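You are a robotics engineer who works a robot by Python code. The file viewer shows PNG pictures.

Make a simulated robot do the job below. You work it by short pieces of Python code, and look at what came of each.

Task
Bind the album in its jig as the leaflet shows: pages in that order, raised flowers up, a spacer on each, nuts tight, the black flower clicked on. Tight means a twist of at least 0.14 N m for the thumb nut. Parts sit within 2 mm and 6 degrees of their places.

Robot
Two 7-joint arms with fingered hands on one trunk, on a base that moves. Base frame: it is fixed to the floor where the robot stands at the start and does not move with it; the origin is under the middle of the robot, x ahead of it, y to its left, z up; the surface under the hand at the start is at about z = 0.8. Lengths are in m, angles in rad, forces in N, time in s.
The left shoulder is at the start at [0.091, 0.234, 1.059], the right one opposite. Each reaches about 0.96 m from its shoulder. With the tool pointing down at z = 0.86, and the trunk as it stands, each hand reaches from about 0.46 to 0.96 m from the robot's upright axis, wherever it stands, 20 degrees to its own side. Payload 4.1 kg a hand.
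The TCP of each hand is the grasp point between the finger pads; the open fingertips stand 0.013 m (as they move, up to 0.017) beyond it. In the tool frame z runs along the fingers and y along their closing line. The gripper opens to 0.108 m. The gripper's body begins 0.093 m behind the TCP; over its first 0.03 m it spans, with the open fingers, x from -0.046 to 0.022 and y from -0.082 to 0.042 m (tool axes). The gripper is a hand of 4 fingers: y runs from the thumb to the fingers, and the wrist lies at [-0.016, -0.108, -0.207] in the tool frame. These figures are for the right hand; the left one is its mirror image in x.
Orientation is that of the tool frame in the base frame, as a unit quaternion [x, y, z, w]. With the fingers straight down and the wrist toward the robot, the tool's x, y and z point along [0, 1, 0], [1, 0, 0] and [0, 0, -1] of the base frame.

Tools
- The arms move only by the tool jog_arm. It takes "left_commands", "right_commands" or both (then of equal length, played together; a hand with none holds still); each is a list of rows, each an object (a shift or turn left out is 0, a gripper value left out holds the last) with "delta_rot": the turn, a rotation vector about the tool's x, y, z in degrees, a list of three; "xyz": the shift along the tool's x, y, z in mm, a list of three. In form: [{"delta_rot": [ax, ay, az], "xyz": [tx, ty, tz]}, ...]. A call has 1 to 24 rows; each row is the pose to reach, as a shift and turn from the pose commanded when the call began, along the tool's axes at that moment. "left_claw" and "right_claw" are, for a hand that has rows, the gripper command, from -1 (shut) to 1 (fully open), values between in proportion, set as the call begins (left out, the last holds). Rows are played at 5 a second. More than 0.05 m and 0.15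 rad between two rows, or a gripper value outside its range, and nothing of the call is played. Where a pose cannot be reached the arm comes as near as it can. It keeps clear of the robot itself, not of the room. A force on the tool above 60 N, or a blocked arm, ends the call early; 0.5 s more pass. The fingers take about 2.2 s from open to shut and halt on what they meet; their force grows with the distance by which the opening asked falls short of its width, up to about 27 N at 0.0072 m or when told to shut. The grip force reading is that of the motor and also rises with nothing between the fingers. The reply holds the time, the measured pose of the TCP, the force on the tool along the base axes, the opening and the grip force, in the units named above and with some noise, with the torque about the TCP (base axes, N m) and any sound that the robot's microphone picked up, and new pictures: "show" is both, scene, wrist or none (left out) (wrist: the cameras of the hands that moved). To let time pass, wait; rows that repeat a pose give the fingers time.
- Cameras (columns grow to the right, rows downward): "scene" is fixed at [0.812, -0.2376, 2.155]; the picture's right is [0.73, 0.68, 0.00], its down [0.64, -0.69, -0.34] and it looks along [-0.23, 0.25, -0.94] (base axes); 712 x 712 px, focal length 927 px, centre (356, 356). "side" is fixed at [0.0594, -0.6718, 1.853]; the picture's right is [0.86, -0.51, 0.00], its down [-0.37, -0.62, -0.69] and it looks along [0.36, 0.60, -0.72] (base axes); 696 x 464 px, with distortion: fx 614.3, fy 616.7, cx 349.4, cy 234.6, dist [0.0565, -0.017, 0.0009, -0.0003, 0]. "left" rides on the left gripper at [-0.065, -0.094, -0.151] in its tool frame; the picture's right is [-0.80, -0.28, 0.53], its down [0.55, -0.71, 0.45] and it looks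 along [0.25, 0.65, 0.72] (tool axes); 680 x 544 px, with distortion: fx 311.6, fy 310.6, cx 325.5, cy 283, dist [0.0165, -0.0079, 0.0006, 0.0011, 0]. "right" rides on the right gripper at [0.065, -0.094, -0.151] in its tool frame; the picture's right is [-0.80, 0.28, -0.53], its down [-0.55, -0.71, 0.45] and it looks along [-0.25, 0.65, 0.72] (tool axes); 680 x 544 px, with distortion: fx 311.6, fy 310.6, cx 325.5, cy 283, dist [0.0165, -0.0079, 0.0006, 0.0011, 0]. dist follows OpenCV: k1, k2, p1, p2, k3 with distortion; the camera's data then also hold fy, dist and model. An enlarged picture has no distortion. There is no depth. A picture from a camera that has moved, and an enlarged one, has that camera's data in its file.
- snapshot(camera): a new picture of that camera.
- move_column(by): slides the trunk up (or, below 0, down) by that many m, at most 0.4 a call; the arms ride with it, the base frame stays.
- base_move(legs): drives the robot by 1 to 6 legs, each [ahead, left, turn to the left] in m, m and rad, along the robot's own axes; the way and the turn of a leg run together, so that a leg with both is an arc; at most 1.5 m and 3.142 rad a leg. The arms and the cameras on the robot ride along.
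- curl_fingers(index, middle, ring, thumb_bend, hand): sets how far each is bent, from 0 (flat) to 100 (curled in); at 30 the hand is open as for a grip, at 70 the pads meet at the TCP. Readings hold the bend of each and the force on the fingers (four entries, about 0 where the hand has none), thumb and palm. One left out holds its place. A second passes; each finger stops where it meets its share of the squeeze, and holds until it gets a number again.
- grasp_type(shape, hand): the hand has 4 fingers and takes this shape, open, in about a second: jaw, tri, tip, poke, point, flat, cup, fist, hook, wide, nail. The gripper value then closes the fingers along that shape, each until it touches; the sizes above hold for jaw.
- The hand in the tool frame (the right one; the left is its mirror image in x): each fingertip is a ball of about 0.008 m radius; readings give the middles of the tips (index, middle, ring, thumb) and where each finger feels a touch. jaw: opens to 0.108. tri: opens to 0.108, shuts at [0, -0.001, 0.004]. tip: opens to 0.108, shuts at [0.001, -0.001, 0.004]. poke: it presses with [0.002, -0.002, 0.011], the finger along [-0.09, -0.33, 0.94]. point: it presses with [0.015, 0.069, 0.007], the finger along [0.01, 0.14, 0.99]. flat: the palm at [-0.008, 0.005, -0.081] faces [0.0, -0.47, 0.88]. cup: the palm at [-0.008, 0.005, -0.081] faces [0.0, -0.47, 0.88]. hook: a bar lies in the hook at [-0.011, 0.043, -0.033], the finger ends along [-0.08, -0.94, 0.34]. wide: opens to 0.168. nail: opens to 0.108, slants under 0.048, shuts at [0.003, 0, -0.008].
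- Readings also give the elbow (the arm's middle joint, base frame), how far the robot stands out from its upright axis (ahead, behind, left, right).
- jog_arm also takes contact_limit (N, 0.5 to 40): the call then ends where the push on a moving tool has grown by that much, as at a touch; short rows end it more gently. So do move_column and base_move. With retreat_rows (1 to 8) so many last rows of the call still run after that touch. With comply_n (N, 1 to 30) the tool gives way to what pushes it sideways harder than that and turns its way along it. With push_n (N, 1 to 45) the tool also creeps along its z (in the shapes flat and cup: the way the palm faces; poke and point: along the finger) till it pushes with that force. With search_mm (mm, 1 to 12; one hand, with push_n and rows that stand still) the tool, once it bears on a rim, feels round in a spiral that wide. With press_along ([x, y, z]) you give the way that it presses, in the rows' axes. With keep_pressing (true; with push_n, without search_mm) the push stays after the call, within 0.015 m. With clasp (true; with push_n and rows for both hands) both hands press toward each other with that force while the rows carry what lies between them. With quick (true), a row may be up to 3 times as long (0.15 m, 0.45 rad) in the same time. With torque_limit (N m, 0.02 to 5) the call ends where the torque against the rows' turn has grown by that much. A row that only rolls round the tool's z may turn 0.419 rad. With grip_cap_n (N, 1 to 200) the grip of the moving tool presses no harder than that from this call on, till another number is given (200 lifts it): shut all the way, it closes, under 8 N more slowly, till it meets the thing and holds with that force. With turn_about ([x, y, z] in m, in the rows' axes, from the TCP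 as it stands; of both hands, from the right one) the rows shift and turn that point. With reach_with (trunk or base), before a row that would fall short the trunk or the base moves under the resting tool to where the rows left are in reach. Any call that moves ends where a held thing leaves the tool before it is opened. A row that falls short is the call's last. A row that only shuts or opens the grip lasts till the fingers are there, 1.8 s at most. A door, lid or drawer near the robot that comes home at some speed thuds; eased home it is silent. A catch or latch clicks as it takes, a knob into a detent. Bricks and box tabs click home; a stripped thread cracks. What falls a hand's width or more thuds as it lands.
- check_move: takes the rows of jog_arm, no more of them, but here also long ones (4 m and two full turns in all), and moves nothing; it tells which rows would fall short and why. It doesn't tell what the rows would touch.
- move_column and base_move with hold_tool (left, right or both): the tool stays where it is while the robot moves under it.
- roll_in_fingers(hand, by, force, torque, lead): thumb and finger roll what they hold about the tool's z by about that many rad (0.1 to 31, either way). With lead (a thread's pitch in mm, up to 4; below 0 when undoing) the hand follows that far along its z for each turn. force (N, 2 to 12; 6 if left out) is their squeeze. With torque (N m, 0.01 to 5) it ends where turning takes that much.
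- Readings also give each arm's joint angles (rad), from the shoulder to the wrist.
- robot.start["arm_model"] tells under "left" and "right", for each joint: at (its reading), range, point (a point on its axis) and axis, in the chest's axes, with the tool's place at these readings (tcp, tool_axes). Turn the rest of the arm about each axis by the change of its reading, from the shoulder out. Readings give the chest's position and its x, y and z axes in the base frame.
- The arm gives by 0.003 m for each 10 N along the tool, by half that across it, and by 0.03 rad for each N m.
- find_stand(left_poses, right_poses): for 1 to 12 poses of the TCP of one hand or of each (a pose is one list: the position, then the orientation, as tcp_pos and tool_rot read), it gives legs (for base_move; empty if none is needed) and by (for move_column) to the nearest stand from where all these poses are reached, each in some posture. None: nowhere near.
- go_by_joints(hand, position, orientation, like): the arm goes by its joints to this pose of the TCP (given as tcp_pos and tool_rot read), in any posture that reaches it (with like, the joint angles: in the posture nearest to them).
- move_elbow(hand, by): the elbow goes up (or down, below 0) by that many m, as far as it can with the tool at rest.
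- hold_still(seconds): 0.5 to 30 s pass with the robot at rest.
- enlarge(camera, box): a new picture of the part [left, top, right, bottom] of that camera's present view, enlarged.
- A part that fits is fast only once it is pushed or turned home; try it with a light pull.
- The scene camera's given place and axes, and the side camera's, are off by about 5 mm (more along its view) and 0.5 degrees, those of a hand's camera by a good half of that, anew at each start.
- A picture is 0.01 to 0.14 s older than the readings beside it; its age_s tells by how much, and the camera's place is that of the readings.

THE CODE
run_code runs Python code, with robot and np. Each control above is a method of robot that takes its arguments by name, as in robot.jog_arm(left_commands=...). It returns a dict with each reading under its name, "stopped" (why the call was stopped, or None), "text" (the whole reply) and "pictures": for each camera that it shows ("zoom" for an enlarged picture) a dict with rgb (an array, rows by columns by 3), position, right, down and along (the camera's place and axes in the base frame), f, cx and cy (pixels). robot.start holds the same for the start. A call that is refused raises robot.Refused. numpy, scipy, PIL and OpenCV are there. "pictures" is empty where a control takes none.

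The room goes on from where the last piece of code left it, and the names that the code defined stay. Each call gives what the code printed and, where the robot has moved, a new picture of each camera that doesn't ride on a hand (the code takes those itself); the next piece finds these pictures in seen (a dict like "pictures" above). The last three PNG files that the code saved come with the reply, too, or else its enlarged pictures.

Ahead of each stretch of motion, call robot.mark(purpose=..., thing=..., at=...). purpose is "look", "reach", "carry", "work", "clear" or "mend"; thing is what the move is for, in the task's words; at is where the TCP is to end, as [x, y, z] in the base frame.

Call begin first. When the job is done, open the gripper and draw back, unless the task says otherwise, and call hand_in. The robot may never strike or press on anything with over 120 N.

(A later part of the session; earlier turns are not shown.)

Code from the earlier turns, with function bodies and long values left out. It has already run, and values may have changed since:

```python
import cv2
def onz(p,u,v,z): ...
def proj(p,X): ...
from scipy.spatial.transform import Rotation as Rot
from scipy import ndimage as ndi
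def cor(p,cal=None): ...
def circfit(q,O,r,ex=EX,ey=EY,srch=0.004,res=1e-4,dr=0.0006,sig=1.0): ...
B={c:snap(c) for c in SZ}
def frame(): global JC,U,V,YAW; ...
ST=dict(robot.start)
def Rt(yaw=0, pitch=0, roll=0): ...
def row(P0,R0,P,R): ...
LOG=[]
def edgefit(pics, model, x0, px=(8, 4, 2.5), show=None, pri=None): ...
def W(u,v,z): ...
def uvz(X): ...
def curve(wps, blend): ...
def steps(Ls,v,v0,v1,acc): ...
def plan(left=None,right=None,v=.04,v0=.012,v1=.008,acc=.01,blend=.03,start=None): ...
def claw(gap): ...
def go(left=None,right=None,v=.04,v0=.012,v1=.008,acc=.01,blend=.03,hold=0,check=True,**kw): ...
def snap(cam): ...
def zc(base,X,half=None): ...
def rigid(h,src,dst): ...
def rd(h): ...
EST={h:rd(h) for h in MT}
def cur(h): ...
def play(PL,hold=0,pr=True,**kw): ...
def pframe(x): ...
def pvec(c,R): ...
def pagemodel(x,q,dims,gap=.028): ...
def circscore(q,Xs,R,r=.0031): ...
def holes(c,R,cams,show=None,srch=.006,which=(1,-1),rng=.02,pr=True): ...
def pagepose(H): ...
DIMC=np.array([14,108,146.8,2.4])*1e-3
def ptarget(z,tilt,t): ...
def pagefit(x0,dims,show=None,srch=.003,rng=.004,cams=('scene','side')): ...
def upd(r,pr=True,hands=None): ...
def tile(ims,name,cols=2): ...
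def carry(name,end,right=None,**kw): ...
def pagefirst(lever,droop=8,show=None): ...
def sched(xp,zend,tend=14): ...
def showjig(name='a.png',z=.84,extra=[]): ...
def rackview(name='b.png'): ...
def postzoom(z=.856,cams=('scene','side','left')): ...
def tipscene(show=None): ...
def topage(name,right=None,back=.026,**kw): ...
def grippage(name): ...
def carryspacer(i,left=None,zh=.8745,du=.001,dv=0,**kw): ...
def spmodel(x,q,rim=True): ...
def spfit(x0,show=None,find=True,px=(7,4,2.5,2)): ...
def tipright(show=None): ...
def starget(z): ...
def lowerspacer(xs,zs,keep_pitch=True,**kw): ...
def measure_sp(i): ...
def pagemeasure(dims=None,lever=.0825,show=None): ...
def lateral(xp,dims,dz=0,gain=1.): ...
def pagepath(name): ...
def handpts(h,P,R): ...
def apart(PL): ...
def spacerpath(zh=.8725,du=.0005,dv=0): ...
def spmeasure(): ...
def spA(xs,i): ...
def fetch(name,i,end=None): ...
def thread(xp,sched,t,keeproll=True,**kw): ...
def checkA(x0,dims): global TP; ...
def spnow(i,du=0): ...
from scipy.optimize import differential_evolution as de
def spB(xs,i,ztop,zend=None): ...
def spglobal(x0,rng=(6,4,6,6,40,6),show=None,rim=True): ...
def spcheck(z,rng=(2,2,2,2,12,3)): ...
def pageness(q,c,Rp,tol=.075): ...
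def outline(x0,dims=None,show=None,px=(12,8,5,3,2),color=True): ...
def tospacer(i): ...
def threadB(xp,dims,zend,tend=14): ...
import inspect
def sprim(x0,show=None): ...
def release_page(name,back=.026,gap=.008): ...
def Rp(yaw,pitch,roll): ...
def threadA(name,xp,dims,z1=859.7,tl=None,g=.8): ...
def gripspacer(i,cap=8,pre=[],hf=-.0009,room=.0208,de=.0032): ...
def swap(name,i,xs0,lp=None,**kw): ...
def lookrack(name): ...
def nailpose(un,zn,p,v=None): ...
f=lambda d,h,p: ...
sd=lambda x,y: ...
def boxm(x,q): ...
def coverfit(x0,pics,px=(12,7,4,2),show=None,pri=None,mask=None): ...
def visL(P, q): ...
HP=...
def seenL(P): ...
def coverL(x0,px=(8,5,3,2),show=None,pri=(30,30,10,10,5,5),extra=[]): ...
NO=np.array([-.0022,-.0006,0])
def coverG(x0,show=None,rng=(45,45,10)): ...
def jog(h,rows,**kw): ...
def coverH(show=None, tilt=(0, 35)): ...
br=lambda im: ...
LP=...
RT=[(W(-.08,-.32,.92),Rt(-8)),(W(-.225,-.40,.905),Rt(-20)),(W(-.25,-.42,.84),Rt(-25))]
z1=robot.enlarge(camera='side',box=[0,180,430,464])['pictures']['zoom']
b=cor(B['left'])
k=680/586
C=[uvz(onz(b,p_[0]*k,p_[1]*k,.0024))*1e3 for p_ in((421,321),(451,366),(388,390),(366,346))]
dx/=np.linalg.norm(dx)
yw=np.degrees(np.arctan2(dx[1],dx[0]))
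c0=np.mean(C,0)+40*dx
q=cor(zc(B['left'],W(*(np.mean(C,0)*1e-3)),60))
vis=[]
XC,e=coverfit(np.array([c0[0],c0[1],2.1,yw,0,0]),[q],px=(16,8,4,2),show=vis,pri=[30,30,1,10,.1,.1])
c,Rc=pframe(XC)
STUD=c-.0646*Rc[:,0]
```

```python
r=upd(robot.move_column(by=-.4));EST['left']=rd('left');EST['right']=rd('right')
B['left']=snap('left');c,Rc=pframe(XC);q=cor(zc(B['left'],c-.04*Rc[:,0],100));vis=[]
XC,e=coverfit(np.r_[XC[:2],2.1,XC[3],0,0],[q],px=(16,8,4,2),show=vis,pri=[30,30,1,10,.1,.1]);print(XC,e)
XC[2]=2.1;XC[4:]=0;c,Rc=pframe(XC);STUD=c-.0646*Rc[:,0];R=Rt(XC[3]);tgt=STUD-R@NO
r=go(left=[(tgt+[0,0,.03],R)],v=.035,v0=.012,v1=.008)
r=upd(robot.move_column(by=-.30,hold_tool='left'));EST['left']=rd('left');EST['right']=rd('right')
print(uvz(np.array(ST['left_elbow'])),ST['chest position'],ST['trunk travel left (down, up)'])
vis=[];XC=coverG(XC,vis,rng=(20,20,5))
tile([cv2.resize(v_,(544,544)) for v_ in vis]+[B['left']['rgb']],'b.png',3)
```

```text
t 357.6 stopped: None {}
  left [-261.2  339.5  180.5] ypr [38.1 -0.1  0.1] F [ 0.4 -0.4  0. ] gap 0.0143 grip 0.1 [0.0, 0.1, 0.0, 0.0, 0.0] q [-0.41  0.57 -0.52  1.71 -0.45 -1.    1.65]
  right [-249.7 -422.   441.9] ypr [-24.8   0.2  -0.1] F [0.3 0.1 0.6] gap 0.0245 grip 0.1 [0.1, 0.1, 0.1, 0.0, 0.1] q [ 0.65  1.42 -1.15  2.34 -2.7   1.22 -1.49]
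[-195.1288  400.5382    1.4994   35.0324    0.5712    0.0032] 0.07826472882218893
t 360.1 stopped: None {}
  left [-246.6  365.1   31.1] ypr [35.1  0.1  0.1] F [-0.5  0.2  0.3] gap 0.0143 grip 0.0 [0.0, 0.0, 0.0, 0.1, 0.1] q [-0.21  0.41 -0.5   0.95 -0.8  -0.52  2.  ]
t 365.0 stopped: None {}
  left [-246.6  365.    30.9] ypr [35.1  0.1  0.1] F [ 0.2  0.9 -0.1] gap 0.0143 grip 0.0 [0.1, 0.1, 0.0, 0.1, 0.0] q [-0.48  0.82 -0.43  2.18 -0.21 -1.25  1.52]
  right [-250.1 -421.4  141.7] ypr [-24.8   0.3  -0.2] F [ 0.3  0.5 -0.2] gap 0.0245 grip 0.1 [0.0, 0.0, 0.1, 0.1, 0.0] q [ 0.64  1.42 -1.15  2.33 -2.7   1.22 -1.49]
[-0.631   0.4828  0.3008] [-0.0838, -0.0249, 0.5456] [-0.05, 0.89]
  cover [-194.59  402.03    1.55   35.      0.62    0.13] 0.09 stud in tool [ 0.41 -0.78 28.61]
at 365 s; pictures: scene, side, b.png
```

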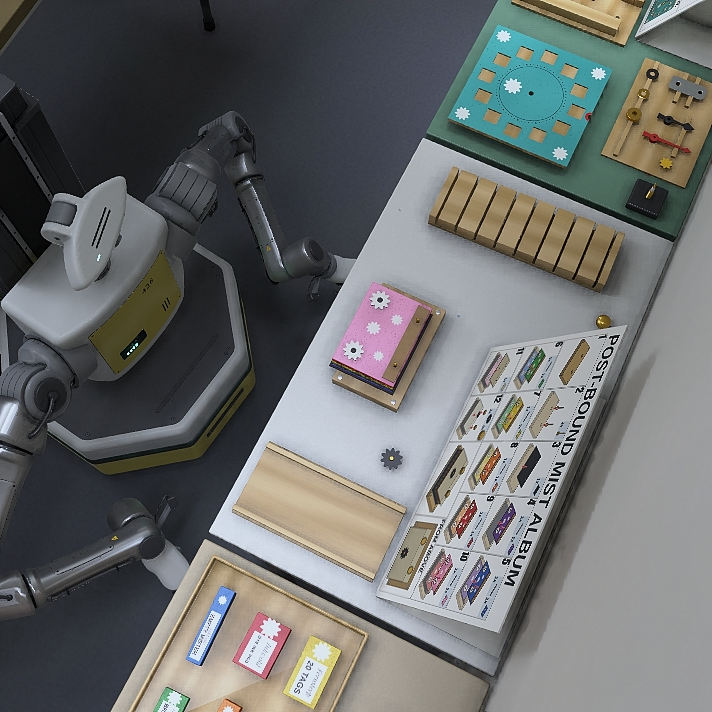

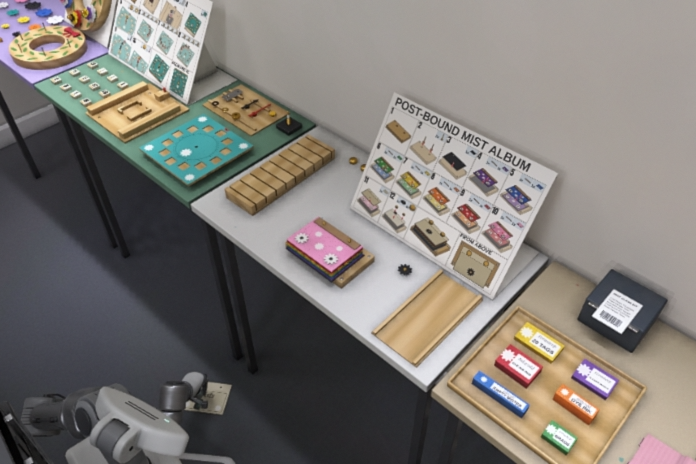

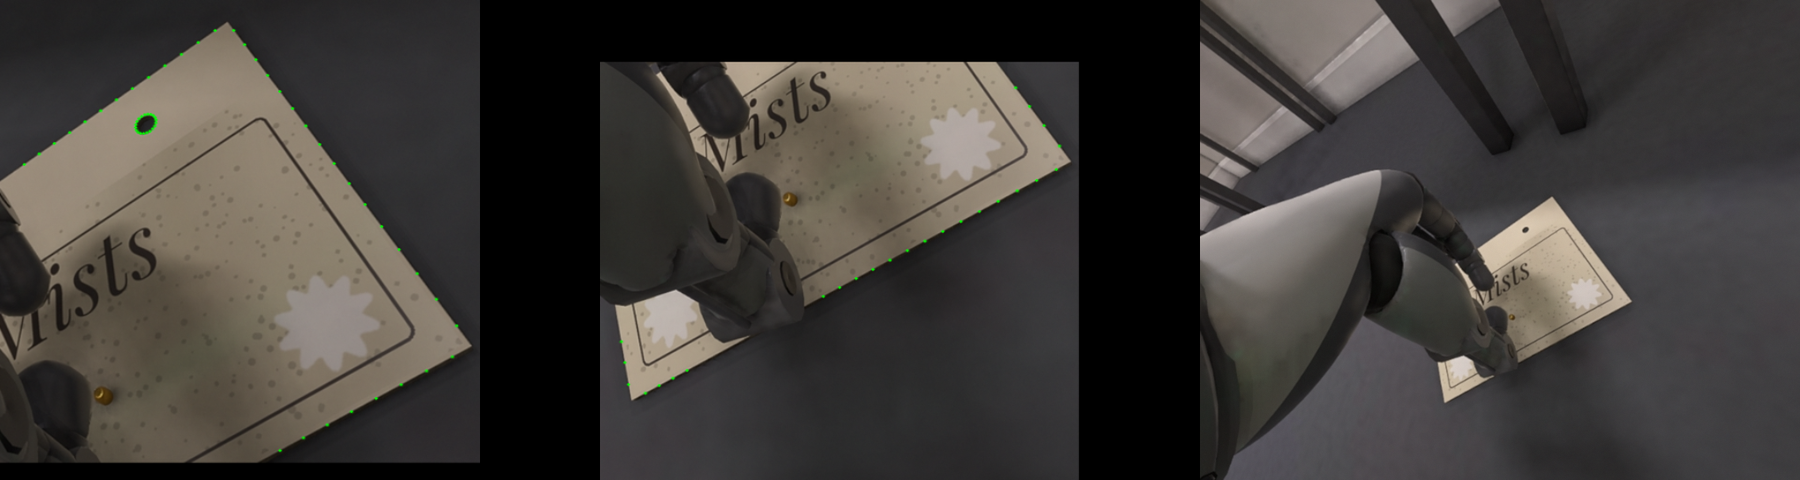

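```python
r=jog('left',[dict(xyz=[2.4*f_,-.8*f_,h]) for f_,h in((.5,6),(1,14),(1,20),(1,23))])
XC=coverL(XC);c,Rc=pframe(XC);Pt,Rr=rd('left');s=Rr.T@(c-.0646*Rc[:,0]-Pt)*1e3
assert abs(s[0]+2)<2.5 and abs(s[1])<2.5 and 3<s[2]<8
r=jog('left',[dict(xyz=[s[0]+1.9,s[1]-.2,s[2]-3.2])]+[dict(xyz=[s[0]+1.9,s[1]-.2,s[2]-1.5])]*4,push_n=4)
vis=[zc(B['left'],STUD+[0,0,.005],46)['rgb']]
r=jog('left',[dict(xyz=[0,0,0])]*5,push_n=4,left_claw=-1,grip_cap_n=11)
XC=coverL(XC)
tile(vis+[zc(B['left'],STUD+[0,0,.005],46)['rgb']],'b.png',2)
```

```text
t 366.0 stopped: None {}
  left [-247.1  366.9    7.7] ypr [35.1  0.2  0.2] F [ 0.3 -0.5 -0.3] gap 0.0143 grip 0.2 [0.1, 0.1, 0.0, 0.0, 0.0] q [-0.48  0.79 -0.44  2.11 -0.24 -1.19  1.53]
  tips [-0.0017, 0.0146, -0.0077] [-0.001, -0.0147, -0.0095] None
  cover [-193.05  402.08    0.09   34.99    0.52    0.08] 0.11 stud in tool [-2.21 -0.18  6.97]
t 367.2 stopped: None {'left_mean force': [-0.72, 1.59, 5.27]}
  left [-246.7  366.2    2.8] ypr [35.1  0.4 -0.1] F [-0.8  2.2  4.4] gap 0.0149 grip 0.1 [4.2, 0.0, 0.0, 0.0, 0.0] q [-0.48  0.78 -0.44  2.09 -0.25 -1.18  1.53]
  tips [-0.0022, 0.015, -0.0083] [-0.001, -0.0147, -0.0095] [[-0.0057, 0.0124, 0.0005], None, None, None]
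t 369.3 stopped: None {'left_mean force': [-0.68, -0.18, 3.92]}
  left [-247.3  365.2    2.7] ypr [35.   0.3 -0. ] F [-1.9 -0.3  4.1] gap 0.0 grip 10.8 [11.7, 0.1, 0.0, 0.1, 11.6] q [-0.48  0.78 -0.44  2.09 -0.25 -1.18  1.53]
  tips [-0.0036, 0.0058, -0.0077] [-0.002, -0.0067, -0.0088] [[-0.0021, 0.0024, -0.0005], None, None, [-0.001, -0.0026, -0.0006]]
  cover [-193.42  401.29    2.18   34.85    0.5     0.01] 0.13 stud in tool [-1.18  0.23 -0.09]
at 369 s; pictures: scene, side, b.png
```

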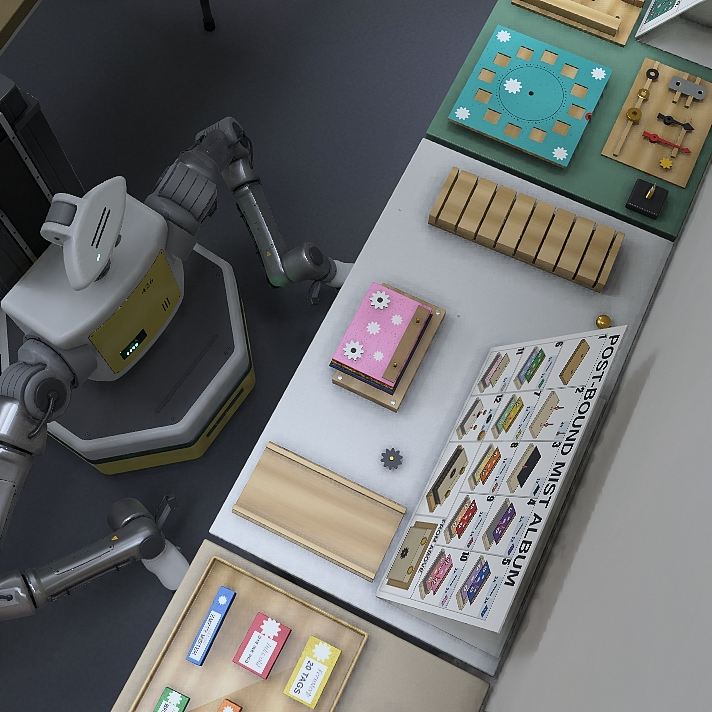

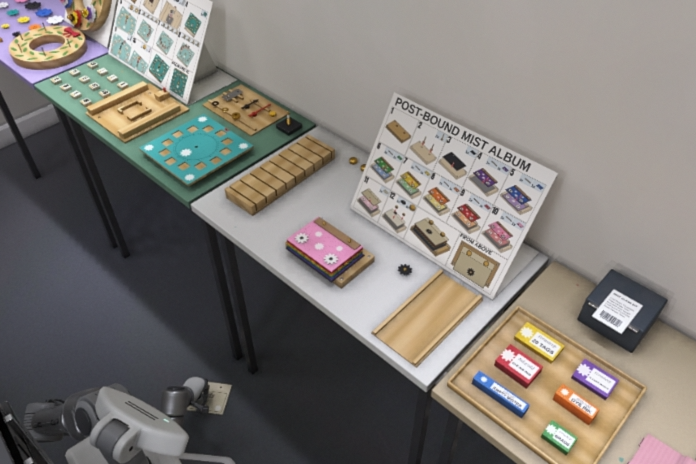

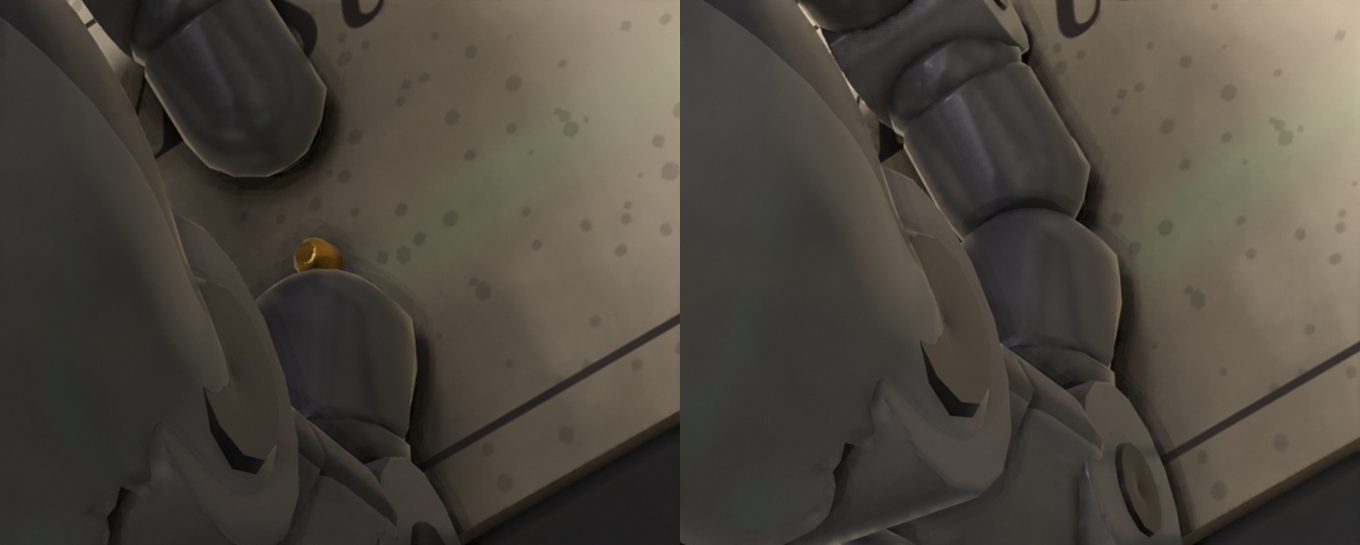

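```python
robot.mark(purpose='carry',thing='beige front cover',at=W(-.038,.003,.884).tolist())
r=jog('left',[dict(xyz=[0,0,-h]) for h in(1.5,4,8,13,18,23,28,33)])
vis=[];XH=coverH(vis)
tile([cv2.resize(v_,(450,450)) for v_ in vis]+[B['left']['rgb']],'b.png',3)
```

```text
t 371.4 stopped: None {}
  left [-248.2  366.2   33.4] ypr [35.   0.1 -0.1] F [-0.2 -0.3  0.1] gap 0.0 grip 6.4 [4.9, 0.1, 0.1, 0.0, 4.5] q [-0.49  0.81 -0.41  2.19 -0.21 -1.25  1.5 ]
  tips [-0.003, 0.0061, -0.0075] [-0.002, -0.0067, -0.0088] [[0.0001, 0.0019, -0.0021], None, None, [0.0002, -0.0012, -0.0015]]
  cover [-205.35  413.29   27.37   48.48    5.48    2.64] 0.08 stud in tool [-0.96 -0.45 -0.18]
  rel [13.53  5.61  2.74]
at 371 s; pictures: scene, side, b.png
```

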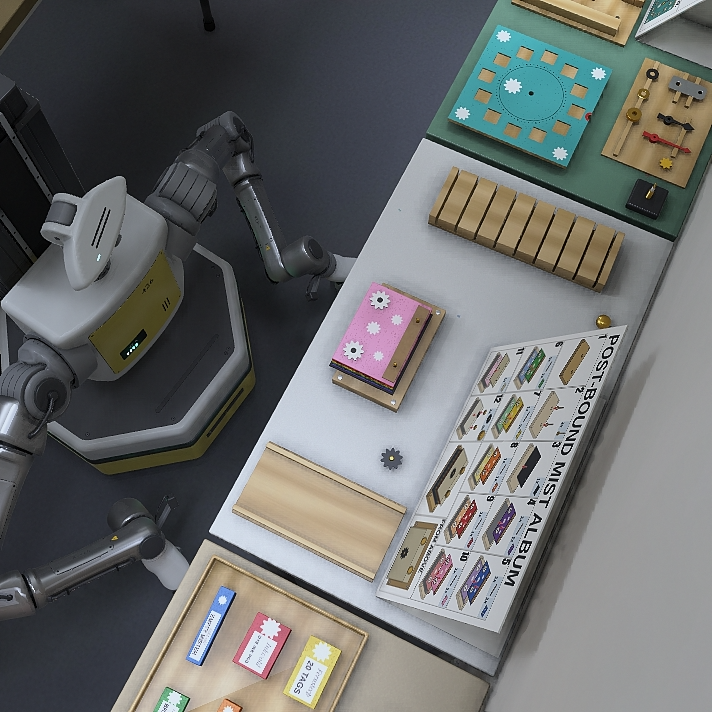

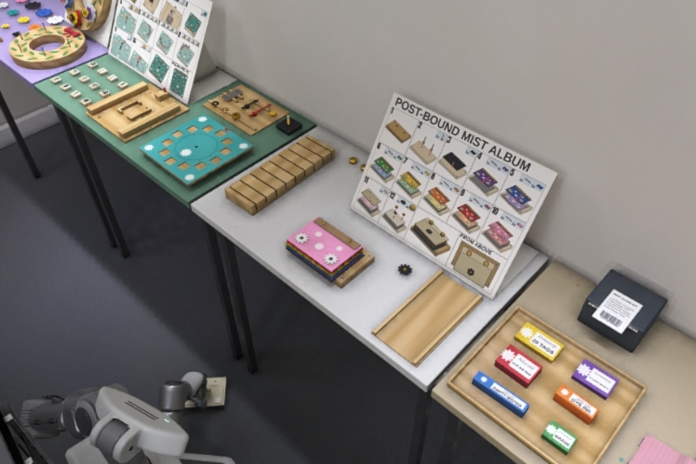

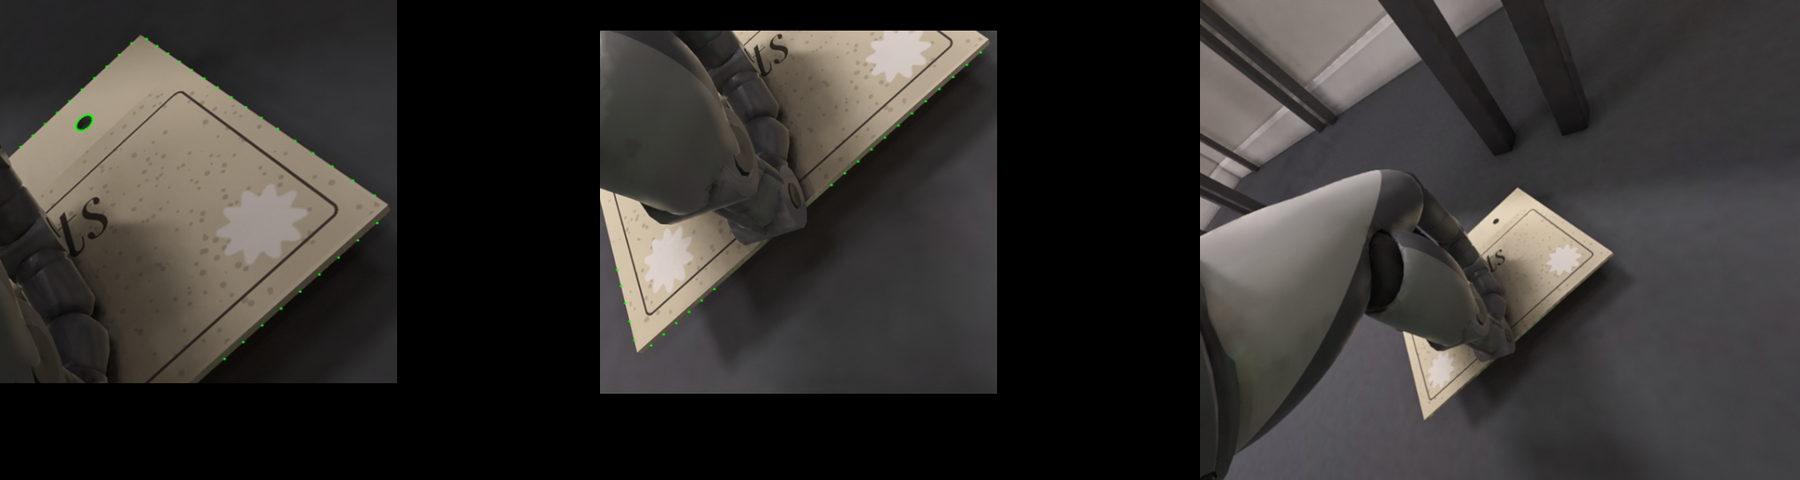

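```python
def ride(by):
    global XH
    r=upd(robot.move_column(by=by),hands=['left']);EST['left']=rd('left');EST['right']=rd('right');print('  ',ST.get('left_touch'))
    assert ST['left_finger forces'][0]>1.5
    vis=[];XH=coverH(vis);return vis
def coverH(show=None,tilt=(-2,25),yaw=(-10,25)):
    B['left']=snap('left');b=cor(B['left']);Pt,Rr=rd('left')
    g=ndi.gaussian_filter(np.sqrt(b['rgb'].astype('f').mean(2)+4)*16,1.);m=ndi.gaussian_filter(np.minimum(np.hypot(*np.gradient(g)),14),1.2)
    R0=np.stack([Rr[:,1],Rr[:,0],-Rr[:,2]],1)
    def pose(y):
        Rc=R0@Rot.from_euler('ZYX',y[3:],degrees=True).as_matrix();return pvec(Pt+Rr@(np.array(y[:3])*1e-3)+.0646*Rc[:,0],Rc)
    global REL
    x=coverL(pose(REL),px=(12,8,5,3,2),show=show,pri=(30,30,30,20,20,20));c,Rc=pframe(x)
    REL=np.r_[Rr.T@(c-.0646*Rc[:,0]-Pt)*1e3,Rot.from_matrix(R0.T@Rc).as_euler('ZYX',degrees=True)];print('  rel',np.round(REL,2));return x
REL=np.array([-.96,-.45,-.18,13.53,5.61,2.74])
vis=ride(.4)
c,Rc=pframe(XH);print('max u',max(uvz(c+.014*Rc[:,0]+b*Rc[:,1])[0] for b in(-.0734,.0734)));assert max(uvz(c+.014*Rc[:,0]+b*Rc[:,1])[0] for b in(-.0734,.0734))<-.132
tile([cv2.resize(v_,(450,450)) for v_ in vis]+[B['left']['rgb']],'b.png',3)
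```

```text
t 376.7 stopped: None {}
  left [-247.1  366.2  431.3] ypr [35.   0.1 -0.1] F [ 0.   0.7 -1.2] gap 0.0 grip 6.1 [5.4, 0.0, 0.0, 0.0, 5.4] q [-0.49  0.82 -0.42  2.19 -0.21 -1.25  1.52]
   [[-0.0005, 0.002, -0.0006], None, None, [0.0003, -0.0018, -0.0014]]
  cover [-204.26  413.27  425.72   48.4     4.88    1.81] 0.07 stud in tool [-0.94 -0.51  0.05]
  rel [-0.94 -0.51  0.05 13.45  5.    1.91]
max u -0.14027159074763873
at 377 s; pictures: scene, side, b.png
```

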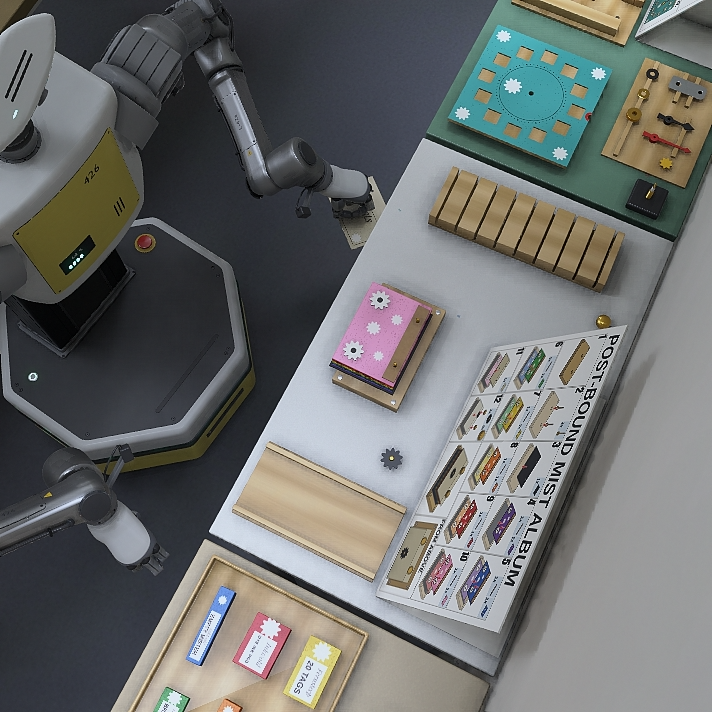

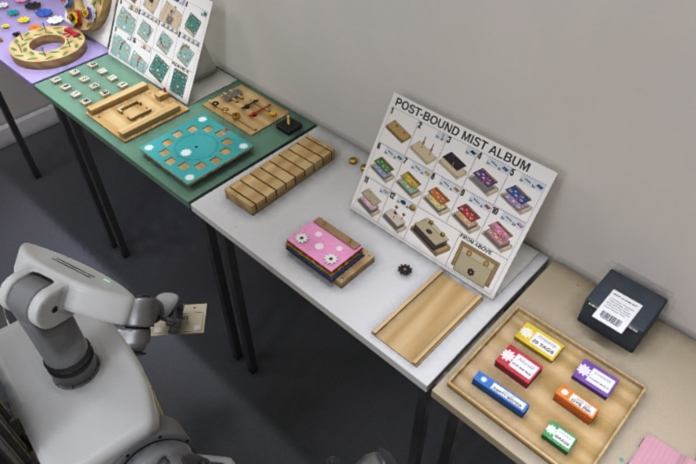

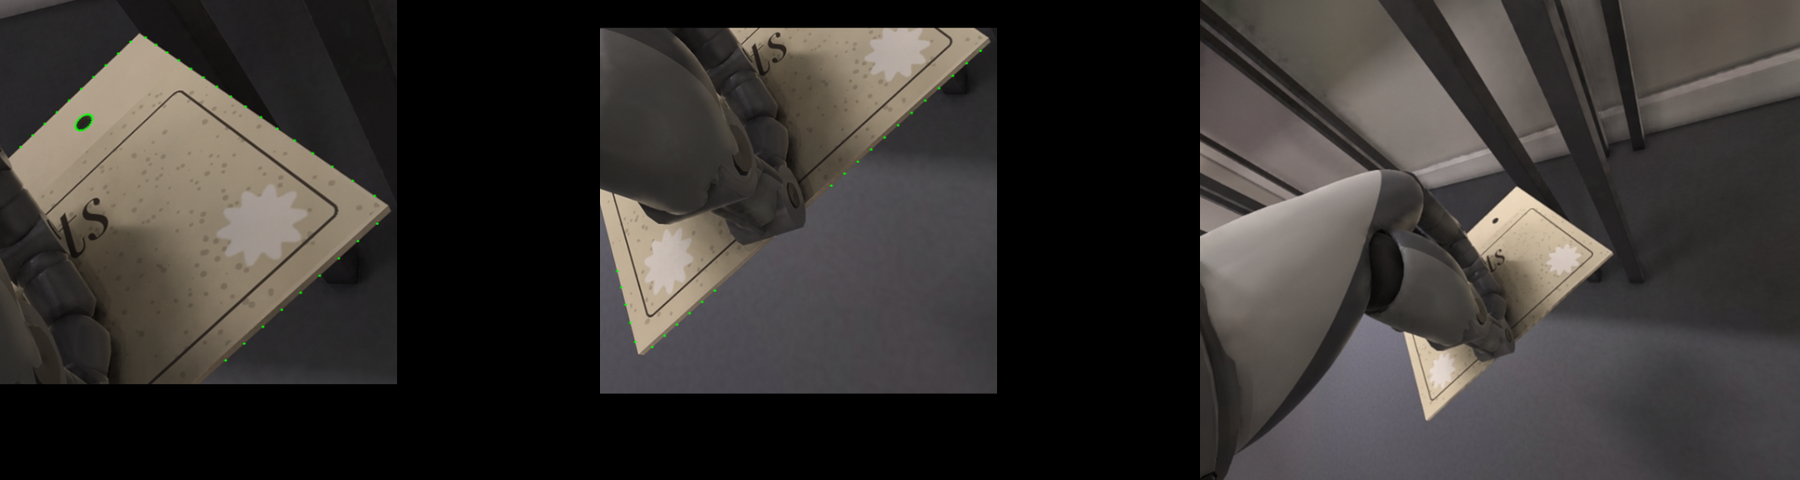

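```python
import inspect
print(ST['left_finger forces'],np.round(uvz(rd('left')[0])*1e3,1),np.round(XH,1))
robot.mark(purpose='carry',thing='front cover',at=[float(x) for x in W(-.038,.003,.862)])
vis=ride(.4);print(np.round(XH,1));
B['side']=snap('side')
from PIL import Image
Image.fromarray(B['left']['rgb']).save('a.png')
```

```text
[5.4, 0.0, 0.0, 0.0, 5.4, 0.0] [-247.1  366.2  431.3] [-204.3  413.3  425.7   48.4    4.9    1.8]
t 381.9 stopped: None {}
  left [-246.5  364.8  833.1] ypr [35.   0.1 -0.1] F [-0.2 -0.4 -1.6] gap 0.0 grip 6.8 [6.1, 0.0, 0.0, 0.0, 6.3] q [-0.49  0.82 -0.42  2.2  -0.21 -1.25  1.51]
   [[-0.0006, 0.0014, 0.0001], None, None, [-0.001, -0.0019, 0.0001]]
  cover [-205.22  408.05  829.95   44.41    7.27   -2.33] 0.0 stud in tool [ 1.3  -4.58 -5.08]
  rel [ 1.3  -4.58 -5.08  9.45  7.4  -2.24]
[-205.2  408.1  830.    44.4    7.3   -2.3]
at 382 s; pictures: scene, side, a.png
```

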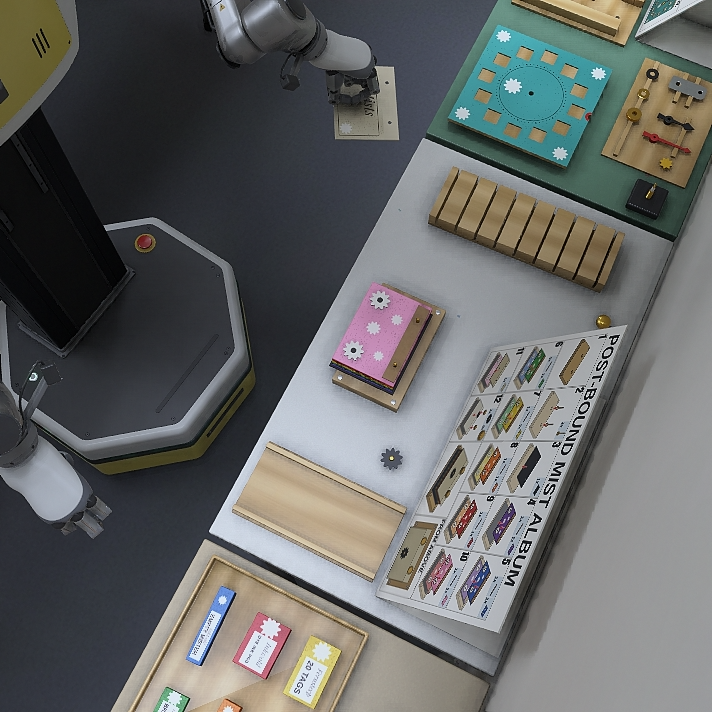

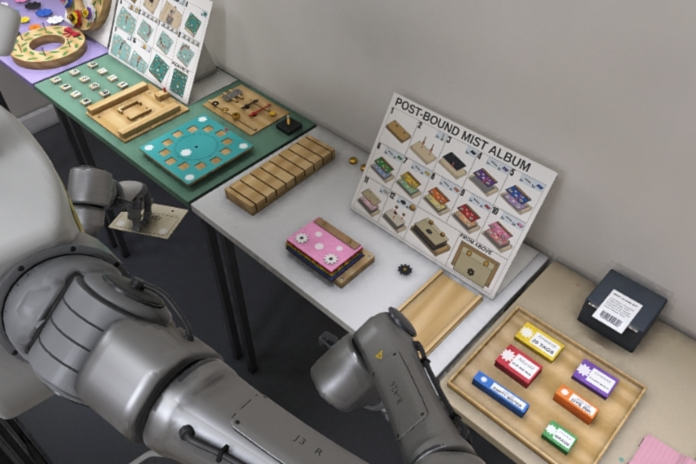

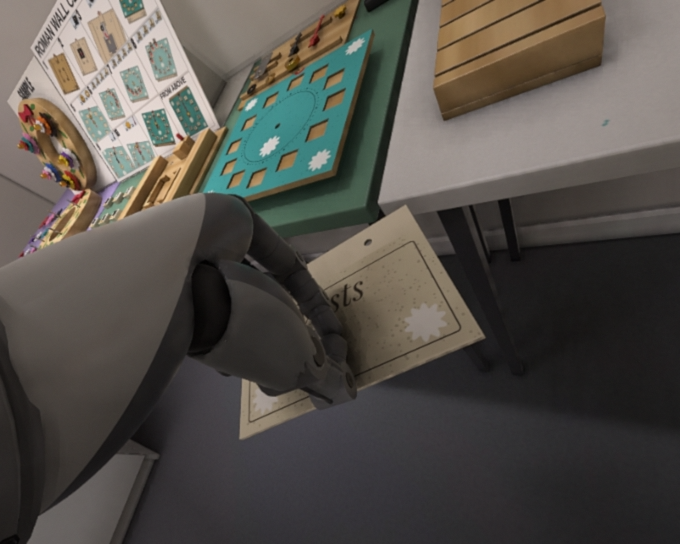

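```python
print(len(vis),[v.shape for v in vis])
Image.fromarray(vis[0]).save('b.png')
for l in LOG[-6:]:print(l.get('t'),l.get('left_touch'),l.get('left_finger forces'),l.get('left_fingertips')[0],l.get('left_fingertips')[3])
```

```text
2 [(480, 480, 3), (480, 480, 3)]
366.0 None [0.1, 0.1, 0.0, 0.0, 0.0, 0.1] [-0.0017, 0.0146, -0.0077] [-0.001, -0.0147, -0.0095]
367.2 [[-0.0057, 0.0124, 0.0005], None, None, None] [4.2, 0.0, 0.0, 0.0, 0.0, 0.0] [-0.0022, 0.015, -0.0083] [-0.001, -0.0147, -0.0095]
369.3 [[-0.0021, 0.0024, -0.0005], None, None, [-0.001, -0.0026, -0.0006]] [11.7, 0.1, 0.0, 0.1, 11.6, 0.0] [-0.0036, 0.0058, -0.0077] [-0.002, -0.0067, -0.0088]
371.4 [[0.0001, 0.0019, -0.0021], None, None, [0.0002, -0.0012, -0.0015]] [4.9, 0.1, 0.1, 0.0, 4.5, 0.0] [-0.003, 0.0061, -0.0075] [-0.002, -0.0067, -0.0088]
376.7 [[-0.0005, 0.002, -0.0006], None, None, [0.0003, -0.0018, -0.0014]] [5.4, 0.0, 0.0, 0.0, 5.4, 0.0] [-0.003, 0.0061, -0.0075] [-0.002, -0.0067, -0.0088]
381.9 [[-0.0006, 0.0014, 0.0001], None, None, [-0.001, -0.0019, 0.0001]] [6.1, 0.0, 0.0, 0.0, 6.3, 0.0] [-0.0048, 0.0059, -0.0076] [-0.0022, -0.0066, -0.0079]
at 382 s; pictures: b.png
```

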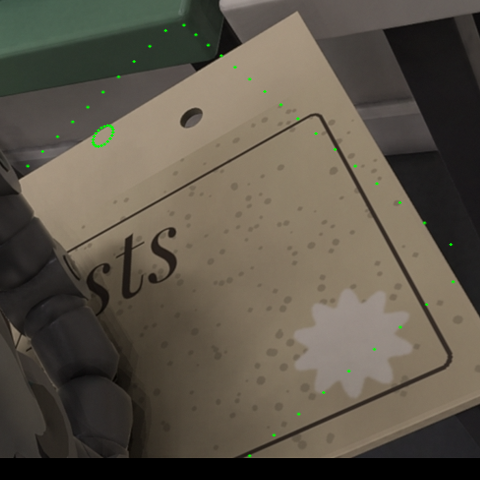

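```python
B['scene']=snap('scene');B['side']=snap('side');B['left']=snap('left')
Pt,Rr=rd('left');R0=np.stack([Rr[:,1],Rr[:,0],-Rr[:,2]],1)
def poseH(y):
    Pt,Rr=rd('left');R0=np.stack([Rr[:,1],Rr[:,0],-Rr[:,2]],1)
    Rc=R0@Rot.from_euler('ZYX',y[3:],degrees=True).as_matrix();return pvec(Pt+Rr@(np.array(y[:3])*1e-3)+.0646*Rc[:,0],Rc)
def gradm(b,s=1.5):
    g=ndi.gaussian_filter(np.sqrt(b['rgb'].astype('f').mean(2)+4)*16,1.);return ndi.gaussian_filter(np.minimum(np.hypot(*np.gradient(g)),14),s)
b=cor(B['left']);m=gradm(b);mk=np.ones(m.shape,'uint8');cv2.fillPoly(mk,[HP.astype('int32')],0);m=m*mk
bs=cor(B['scene']);ms=gradm(bs,1.)
def cost(y):
    x=poseH(np.r_[-.9,-.5,.5,y]);s=0
    for q,mm in((b,m),(bs,ms)):
        a=proj(q,pagemodel(x,q,DIMC,gap=0)[0][40:]);s-=ndi.map_coordinates(mm,[a[:,1],a[:,0]],order=1).mean()
    return s
s=de(cost,[(-40,40),(-10,30),(-15,15)],popsize=25,maxiter=60,tol=1e-4,seed=1,polish=False);print(s.x,s.fun)
REL=np.r_[-.9,-.5,.5,s.x];vis=[];XH=coverH(vis)
q=cor(zc(B['scene'],Pt,70));im=q['rgb'].copy()
for a in proj(q,pagemodel(XH,q,DIMC,gap=0)[0]):cv2.circle(im,tuple(int(round(t)) for t in a),1,(0,255,0),-1)
q2=cor(zc(B['side'],Pt,60));im2=q2['rgb'].copy()
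for a in proj(q2,pagemodel(XH,q2,DIMC,gap=0)[0]):cv2.circle(im2,tuple(int(round(t)) for t in a),1,(0,255,0),-1)
tile([cv2.resize(v,(560,560)) for v in vis+[im,im2]],'b.png',2)
```

```text
[-6.7404  5.9988 -0.5482] -14.212902069091797
  cover [-190.15  394.12  825.91   28.8     5.46    0.42] 0.09 stud in tool [-1.33 -0.94  0.99]
  rel [-1.33 -0.94  0.99 -6.16  5.62  0.47]
at 382 s; pictures: b.png
```

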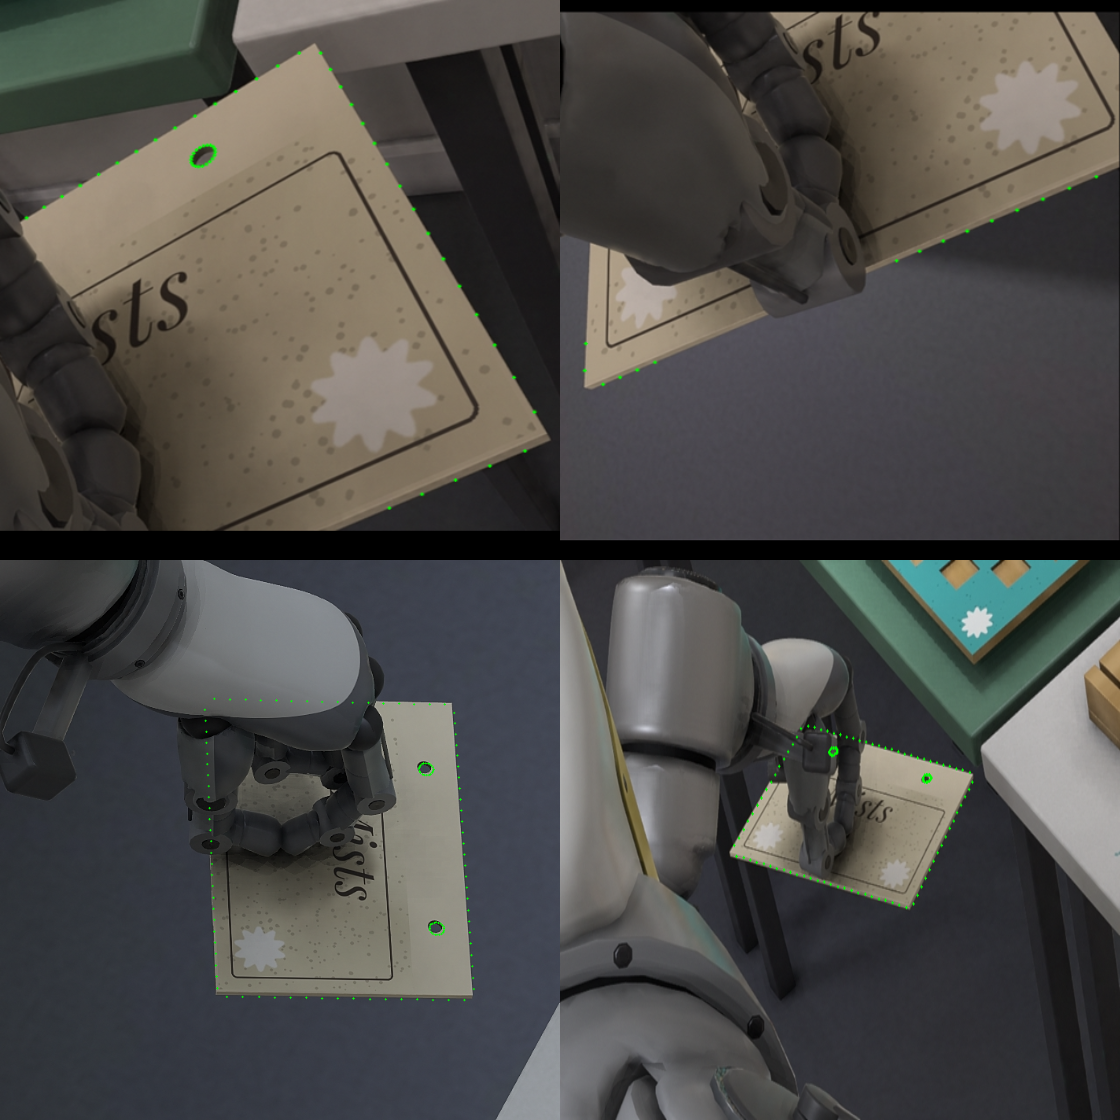

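```python
print(ST['chest position'],ST['trunk travel left (down, up)'],W(0,0,.8),U,V)
ch=np.array(ST['chest position']);sh=ch+np.array([.091,.234,1.059])-np.array(robot.start['chest position'])
hov=rigid('left',pframe(XH),pframe(ptarget(877,5,DIMC[3])));print(np.round(uvz(hov[0])*1e3,1))
wp=[(W(-.10,.305,.880),Rt(26)),(W(-.05,.16,.888),Rt(15)),hov]
PLc=plan(left=wp,v=.0078,v0=.002,v1=.002,acc=.002,blend=.05)
P0,R0_=cur('left');c,Rc=pframe(XH)
Kc=np.array([c+a*Rc[:,0]+b*Rc[:,1]-.0024*Rc[:,2] for a in(.012,-.096) for b in(-.0735,.0735)]);Kt=(Kc-P0)@R0_
print(len(PLc['left']))
for i,(P,R) in enumerate(PLc['left']):
    if i%4==0 or i==len(PLc['left'])-1:
        w=P+R@np.array([.016,-.108,-.207]);k=np.array([uvz(x) for x in P+Kt@R.T])
        print(i,np.round(uvz(P)*1e3),'sw',round(np.linalg.norm(w-sh),3),'maxu',round(k[:,0].max(),3),'minz',round(k[:,2].min(),3))
n=len(PLc['left']);idx=np.unique(np.linspace(0,n-1,24).round().astype(int))
print(robot.check_move(left_commands=[row(*cur('left'),*PLc['left'][i]) for i in idx])['text'])
```

```text
[-0.0826, -0.0252, 1.3431] [-0.85, 0.09] [0.5104 0.175  0.8003] [ 0.9601  0.2797 -0.    ] [-0.2797  0.9601  0.    ]
[-37.5   1.9 883.6]
64
0 [-245.  364.  834.] sw 0.374 maxu -0.143 minz 0.822
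4 [-222.  355.  841.] sw 0.373 maxu -0.121 minz 0.83
8 [-195.  344.  850.] sw 0.375 maxu -0.095 minz 0.838
12 [-168.  333.  858.] sw 0.379 maxu -0.068 minz 0.847
16 [-140.  321.  867.] sw 0.385 maxu -0.042 minz 0.856
20 [-115.  305.  875.] sw 0.391 maxu -0.019 minz 0.863
24 [-95. 283. 880.] sw 0.396 maxu -0.001 minz 0.869
28 [-83. 255. 883.] sw 0.399 maxu 0.01 minz 0.871
32 [-73. 226. 884.] sw 0.401 maxu 0.018 minz 0.873
36 [-63. 196. 886.] sw 0.406 maxu 0.026 minz 0.874
40 [-55. 167. 887.] sw 0.412 maxu 0.032 minz 0.875
44 [-49. 136. 887.] sw 0.417 maxu 0.035 minz 0.876
48 [-46. 106. 886.] sw 0.424 maxu 0.037 minz 0.876
52 [-43.  75. 886.] sw 0.431 maxu 0.037 minz 0.875
56 [-41.  44. 885.] sw 0.441 maxu 0.037 minz 0.874
60 [-38.  14. 884.] sw 0.451 maxu 0.038 minz 0.874
63 [-37.   2. 884.] sw 0.456 maxu 0.038 minz 0.874
every row is in reach
left fingertips at the last pose, as now bent (base frame): [[0.479, 0.165, 0.892], [0.465, 0.174, 0.948], [0.456, 0.19, 0.955], [0.466, 0.162, 0.893]]
at 382 s; pictures: scene, side
```

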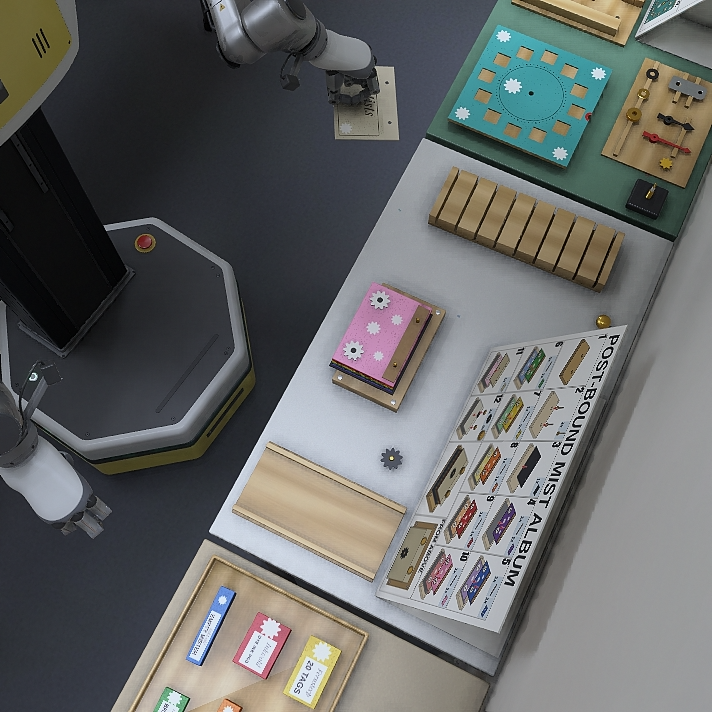

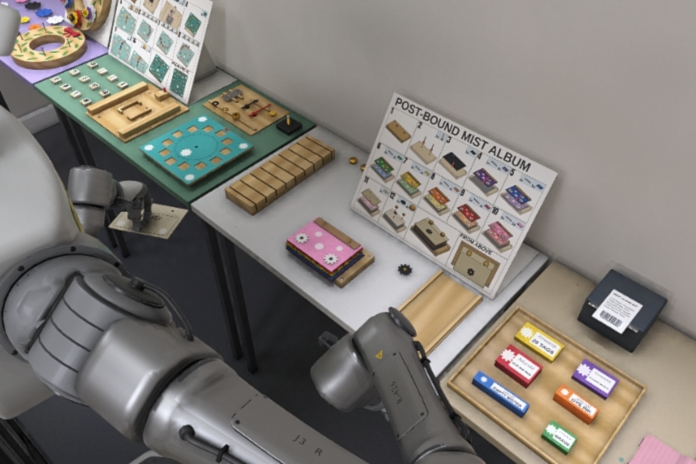

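```python
robot.mark(purpose='carry',thing='front cover',at=[float(x) for x in hov[0]])
def refitH(vis=None):
    global REL,XH
    B['scene']=snap('scene');B['left']=snap('left')
    b=cor(B['left']);m=gradm(b);mk=np.ones(m.shape,'uint8');cv2.fillPoly(mk,[HP.astype('int32')],0);m=m*mk
    bs=cor(B['scene']);ms=gradm(bs,1.)
    def cost(y):
        x=poseH(np.r_[REL[:3],y]);s=0
        for q,mm in((b,m),(bs,ms)):
            a=proj(q,pagemodel(x,q,DIMC,gap=0)[0][40:]);s-=ndi.map_coordinates(mm,[a[:,1],a[:,0]],order=1).mean()
        return s
    s=de(cost,[(REL[3]-35,REL[3]+35),(-5,25),(-12,12)],popsize=20,maxiter=50,tol=1e-4,seed=1,polish=False);print('  de',np.round(s.x,1),round(s.fun,1))
    REL=np.r_[REL[:3],s.x];XH=coverH(vis);return XH
r=play({'left':PLc['left'][:24]});print(ST.get('left_touch'),ST['left_fingertips'][0],ST['left_fingertips'][3],r.get('heard'))
if ST['left_finger forces'][0]>1.5:
    vis=[];refitH(vis);tile([cv2.resize(v,(480,480)) for v in vis],'b.png',2)
```

```text
t 387.9 stopped: None {}
  left [-99.8 288.5 878.9] ypr [25.1 -0.1 -0.3] F [-0.3  0.1 -0.5] gap 0.0 grip 6.3 [6.6, 0.0, 0.0, 0.1, 6.6] q [-0.04  0.8  -0.51  2.12  0.02 -1.43  1.33]
[[0.0, 0.0017, -0.0012], None, None, [-0.0004, -0.0013, -0.0003]] [-0.003, 0.0056, -0.0074] [-0.0022, -0.0066, -0.0079] None
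  de [ 5.4  7.  -5.2] -10.4
  cover [-41.56 324.64 865.64  33.7    4.31   1.78] 0.17 stud in tool [-1.54  4.38  8.36]
  rel [-1.54  4.38  8.36  8.64  4.15  2.06]
at 388 s; pictures: scene, side, b.png
```

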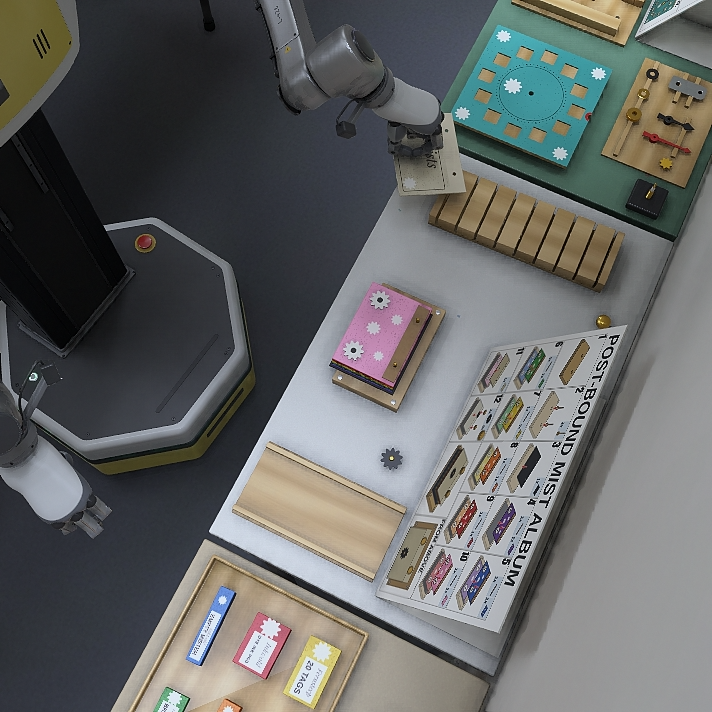

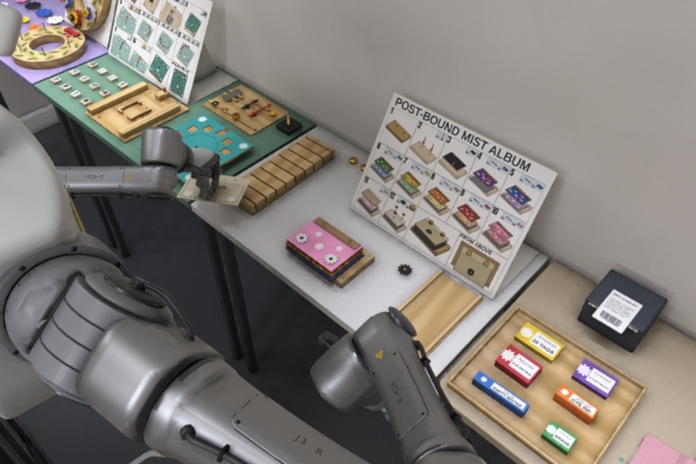

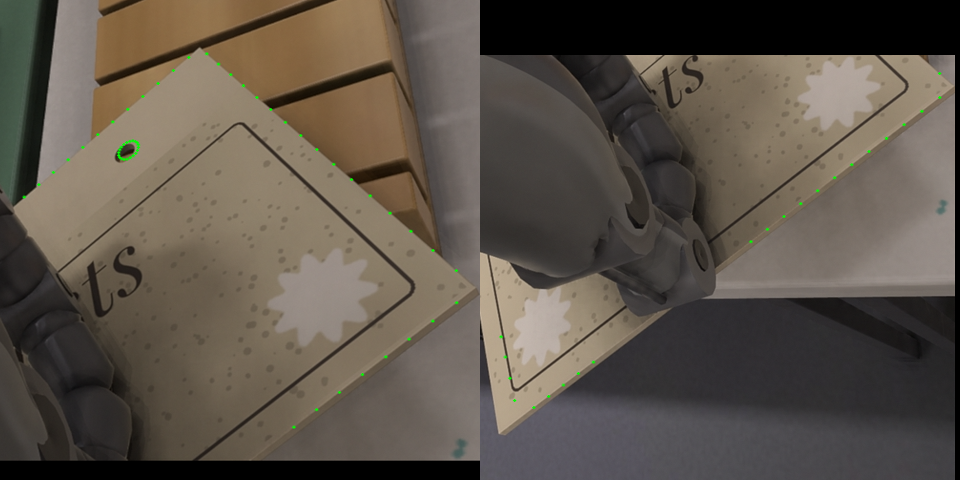

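```python
def fitH(vis=None,px=(10,7,5,3,2),pri=(2,2,2,20,20,20),scene=True):
    # cover pose in the hand, from left cam (+scene cam), parameters in tool frame
    global REL,XH
    B['left']=snap('left');x0=poseH(REL);c,Rc=pframe(x0)
    qs=[cor(zc(B['left'],c+a*Rc[:,0]+b*Rc[:,1],h)) for a,b,h in((-.035,-.045,110),(-.09,.01,130))]
    for q in qs:
        P=pagemodel(x0,q,DIMC,gap=0)[0];a=proj(q,P);H_,W_=q['rgb'].shape[:2]
        q['k']=seenL(P)&(a[:,0]>12)&(a[:,1]>12)&(a[:,0]<W_-12)&(a[:,1]<H_-12)
    y,e=edgefit(qs,lambda y,q:tuple(a[q['k']] for a in pagemodel(poseH(y),q,DIMC,gap=0)),REL,px=px,show=vis,pri=pri)
    REL=y;XH=poseH(y);print('  rel',np.round(y,2),round(e,2),'cover',np.round(XH,2));return XH
REL=np.array([-1,-.5,.3,8.,5.,1.5]);vis=[];fitH(vis);tile([cv2.resize(v,(480,480)) for v in vis],'b.png',2)
```

```text
  rel [-0.7   0.18  1.1   8.2   6.89  1.17] 0.19 cover [-45.7  323.08 869.83  33.25   7.05   0.88]
at 388 s; pictures: b.png
```

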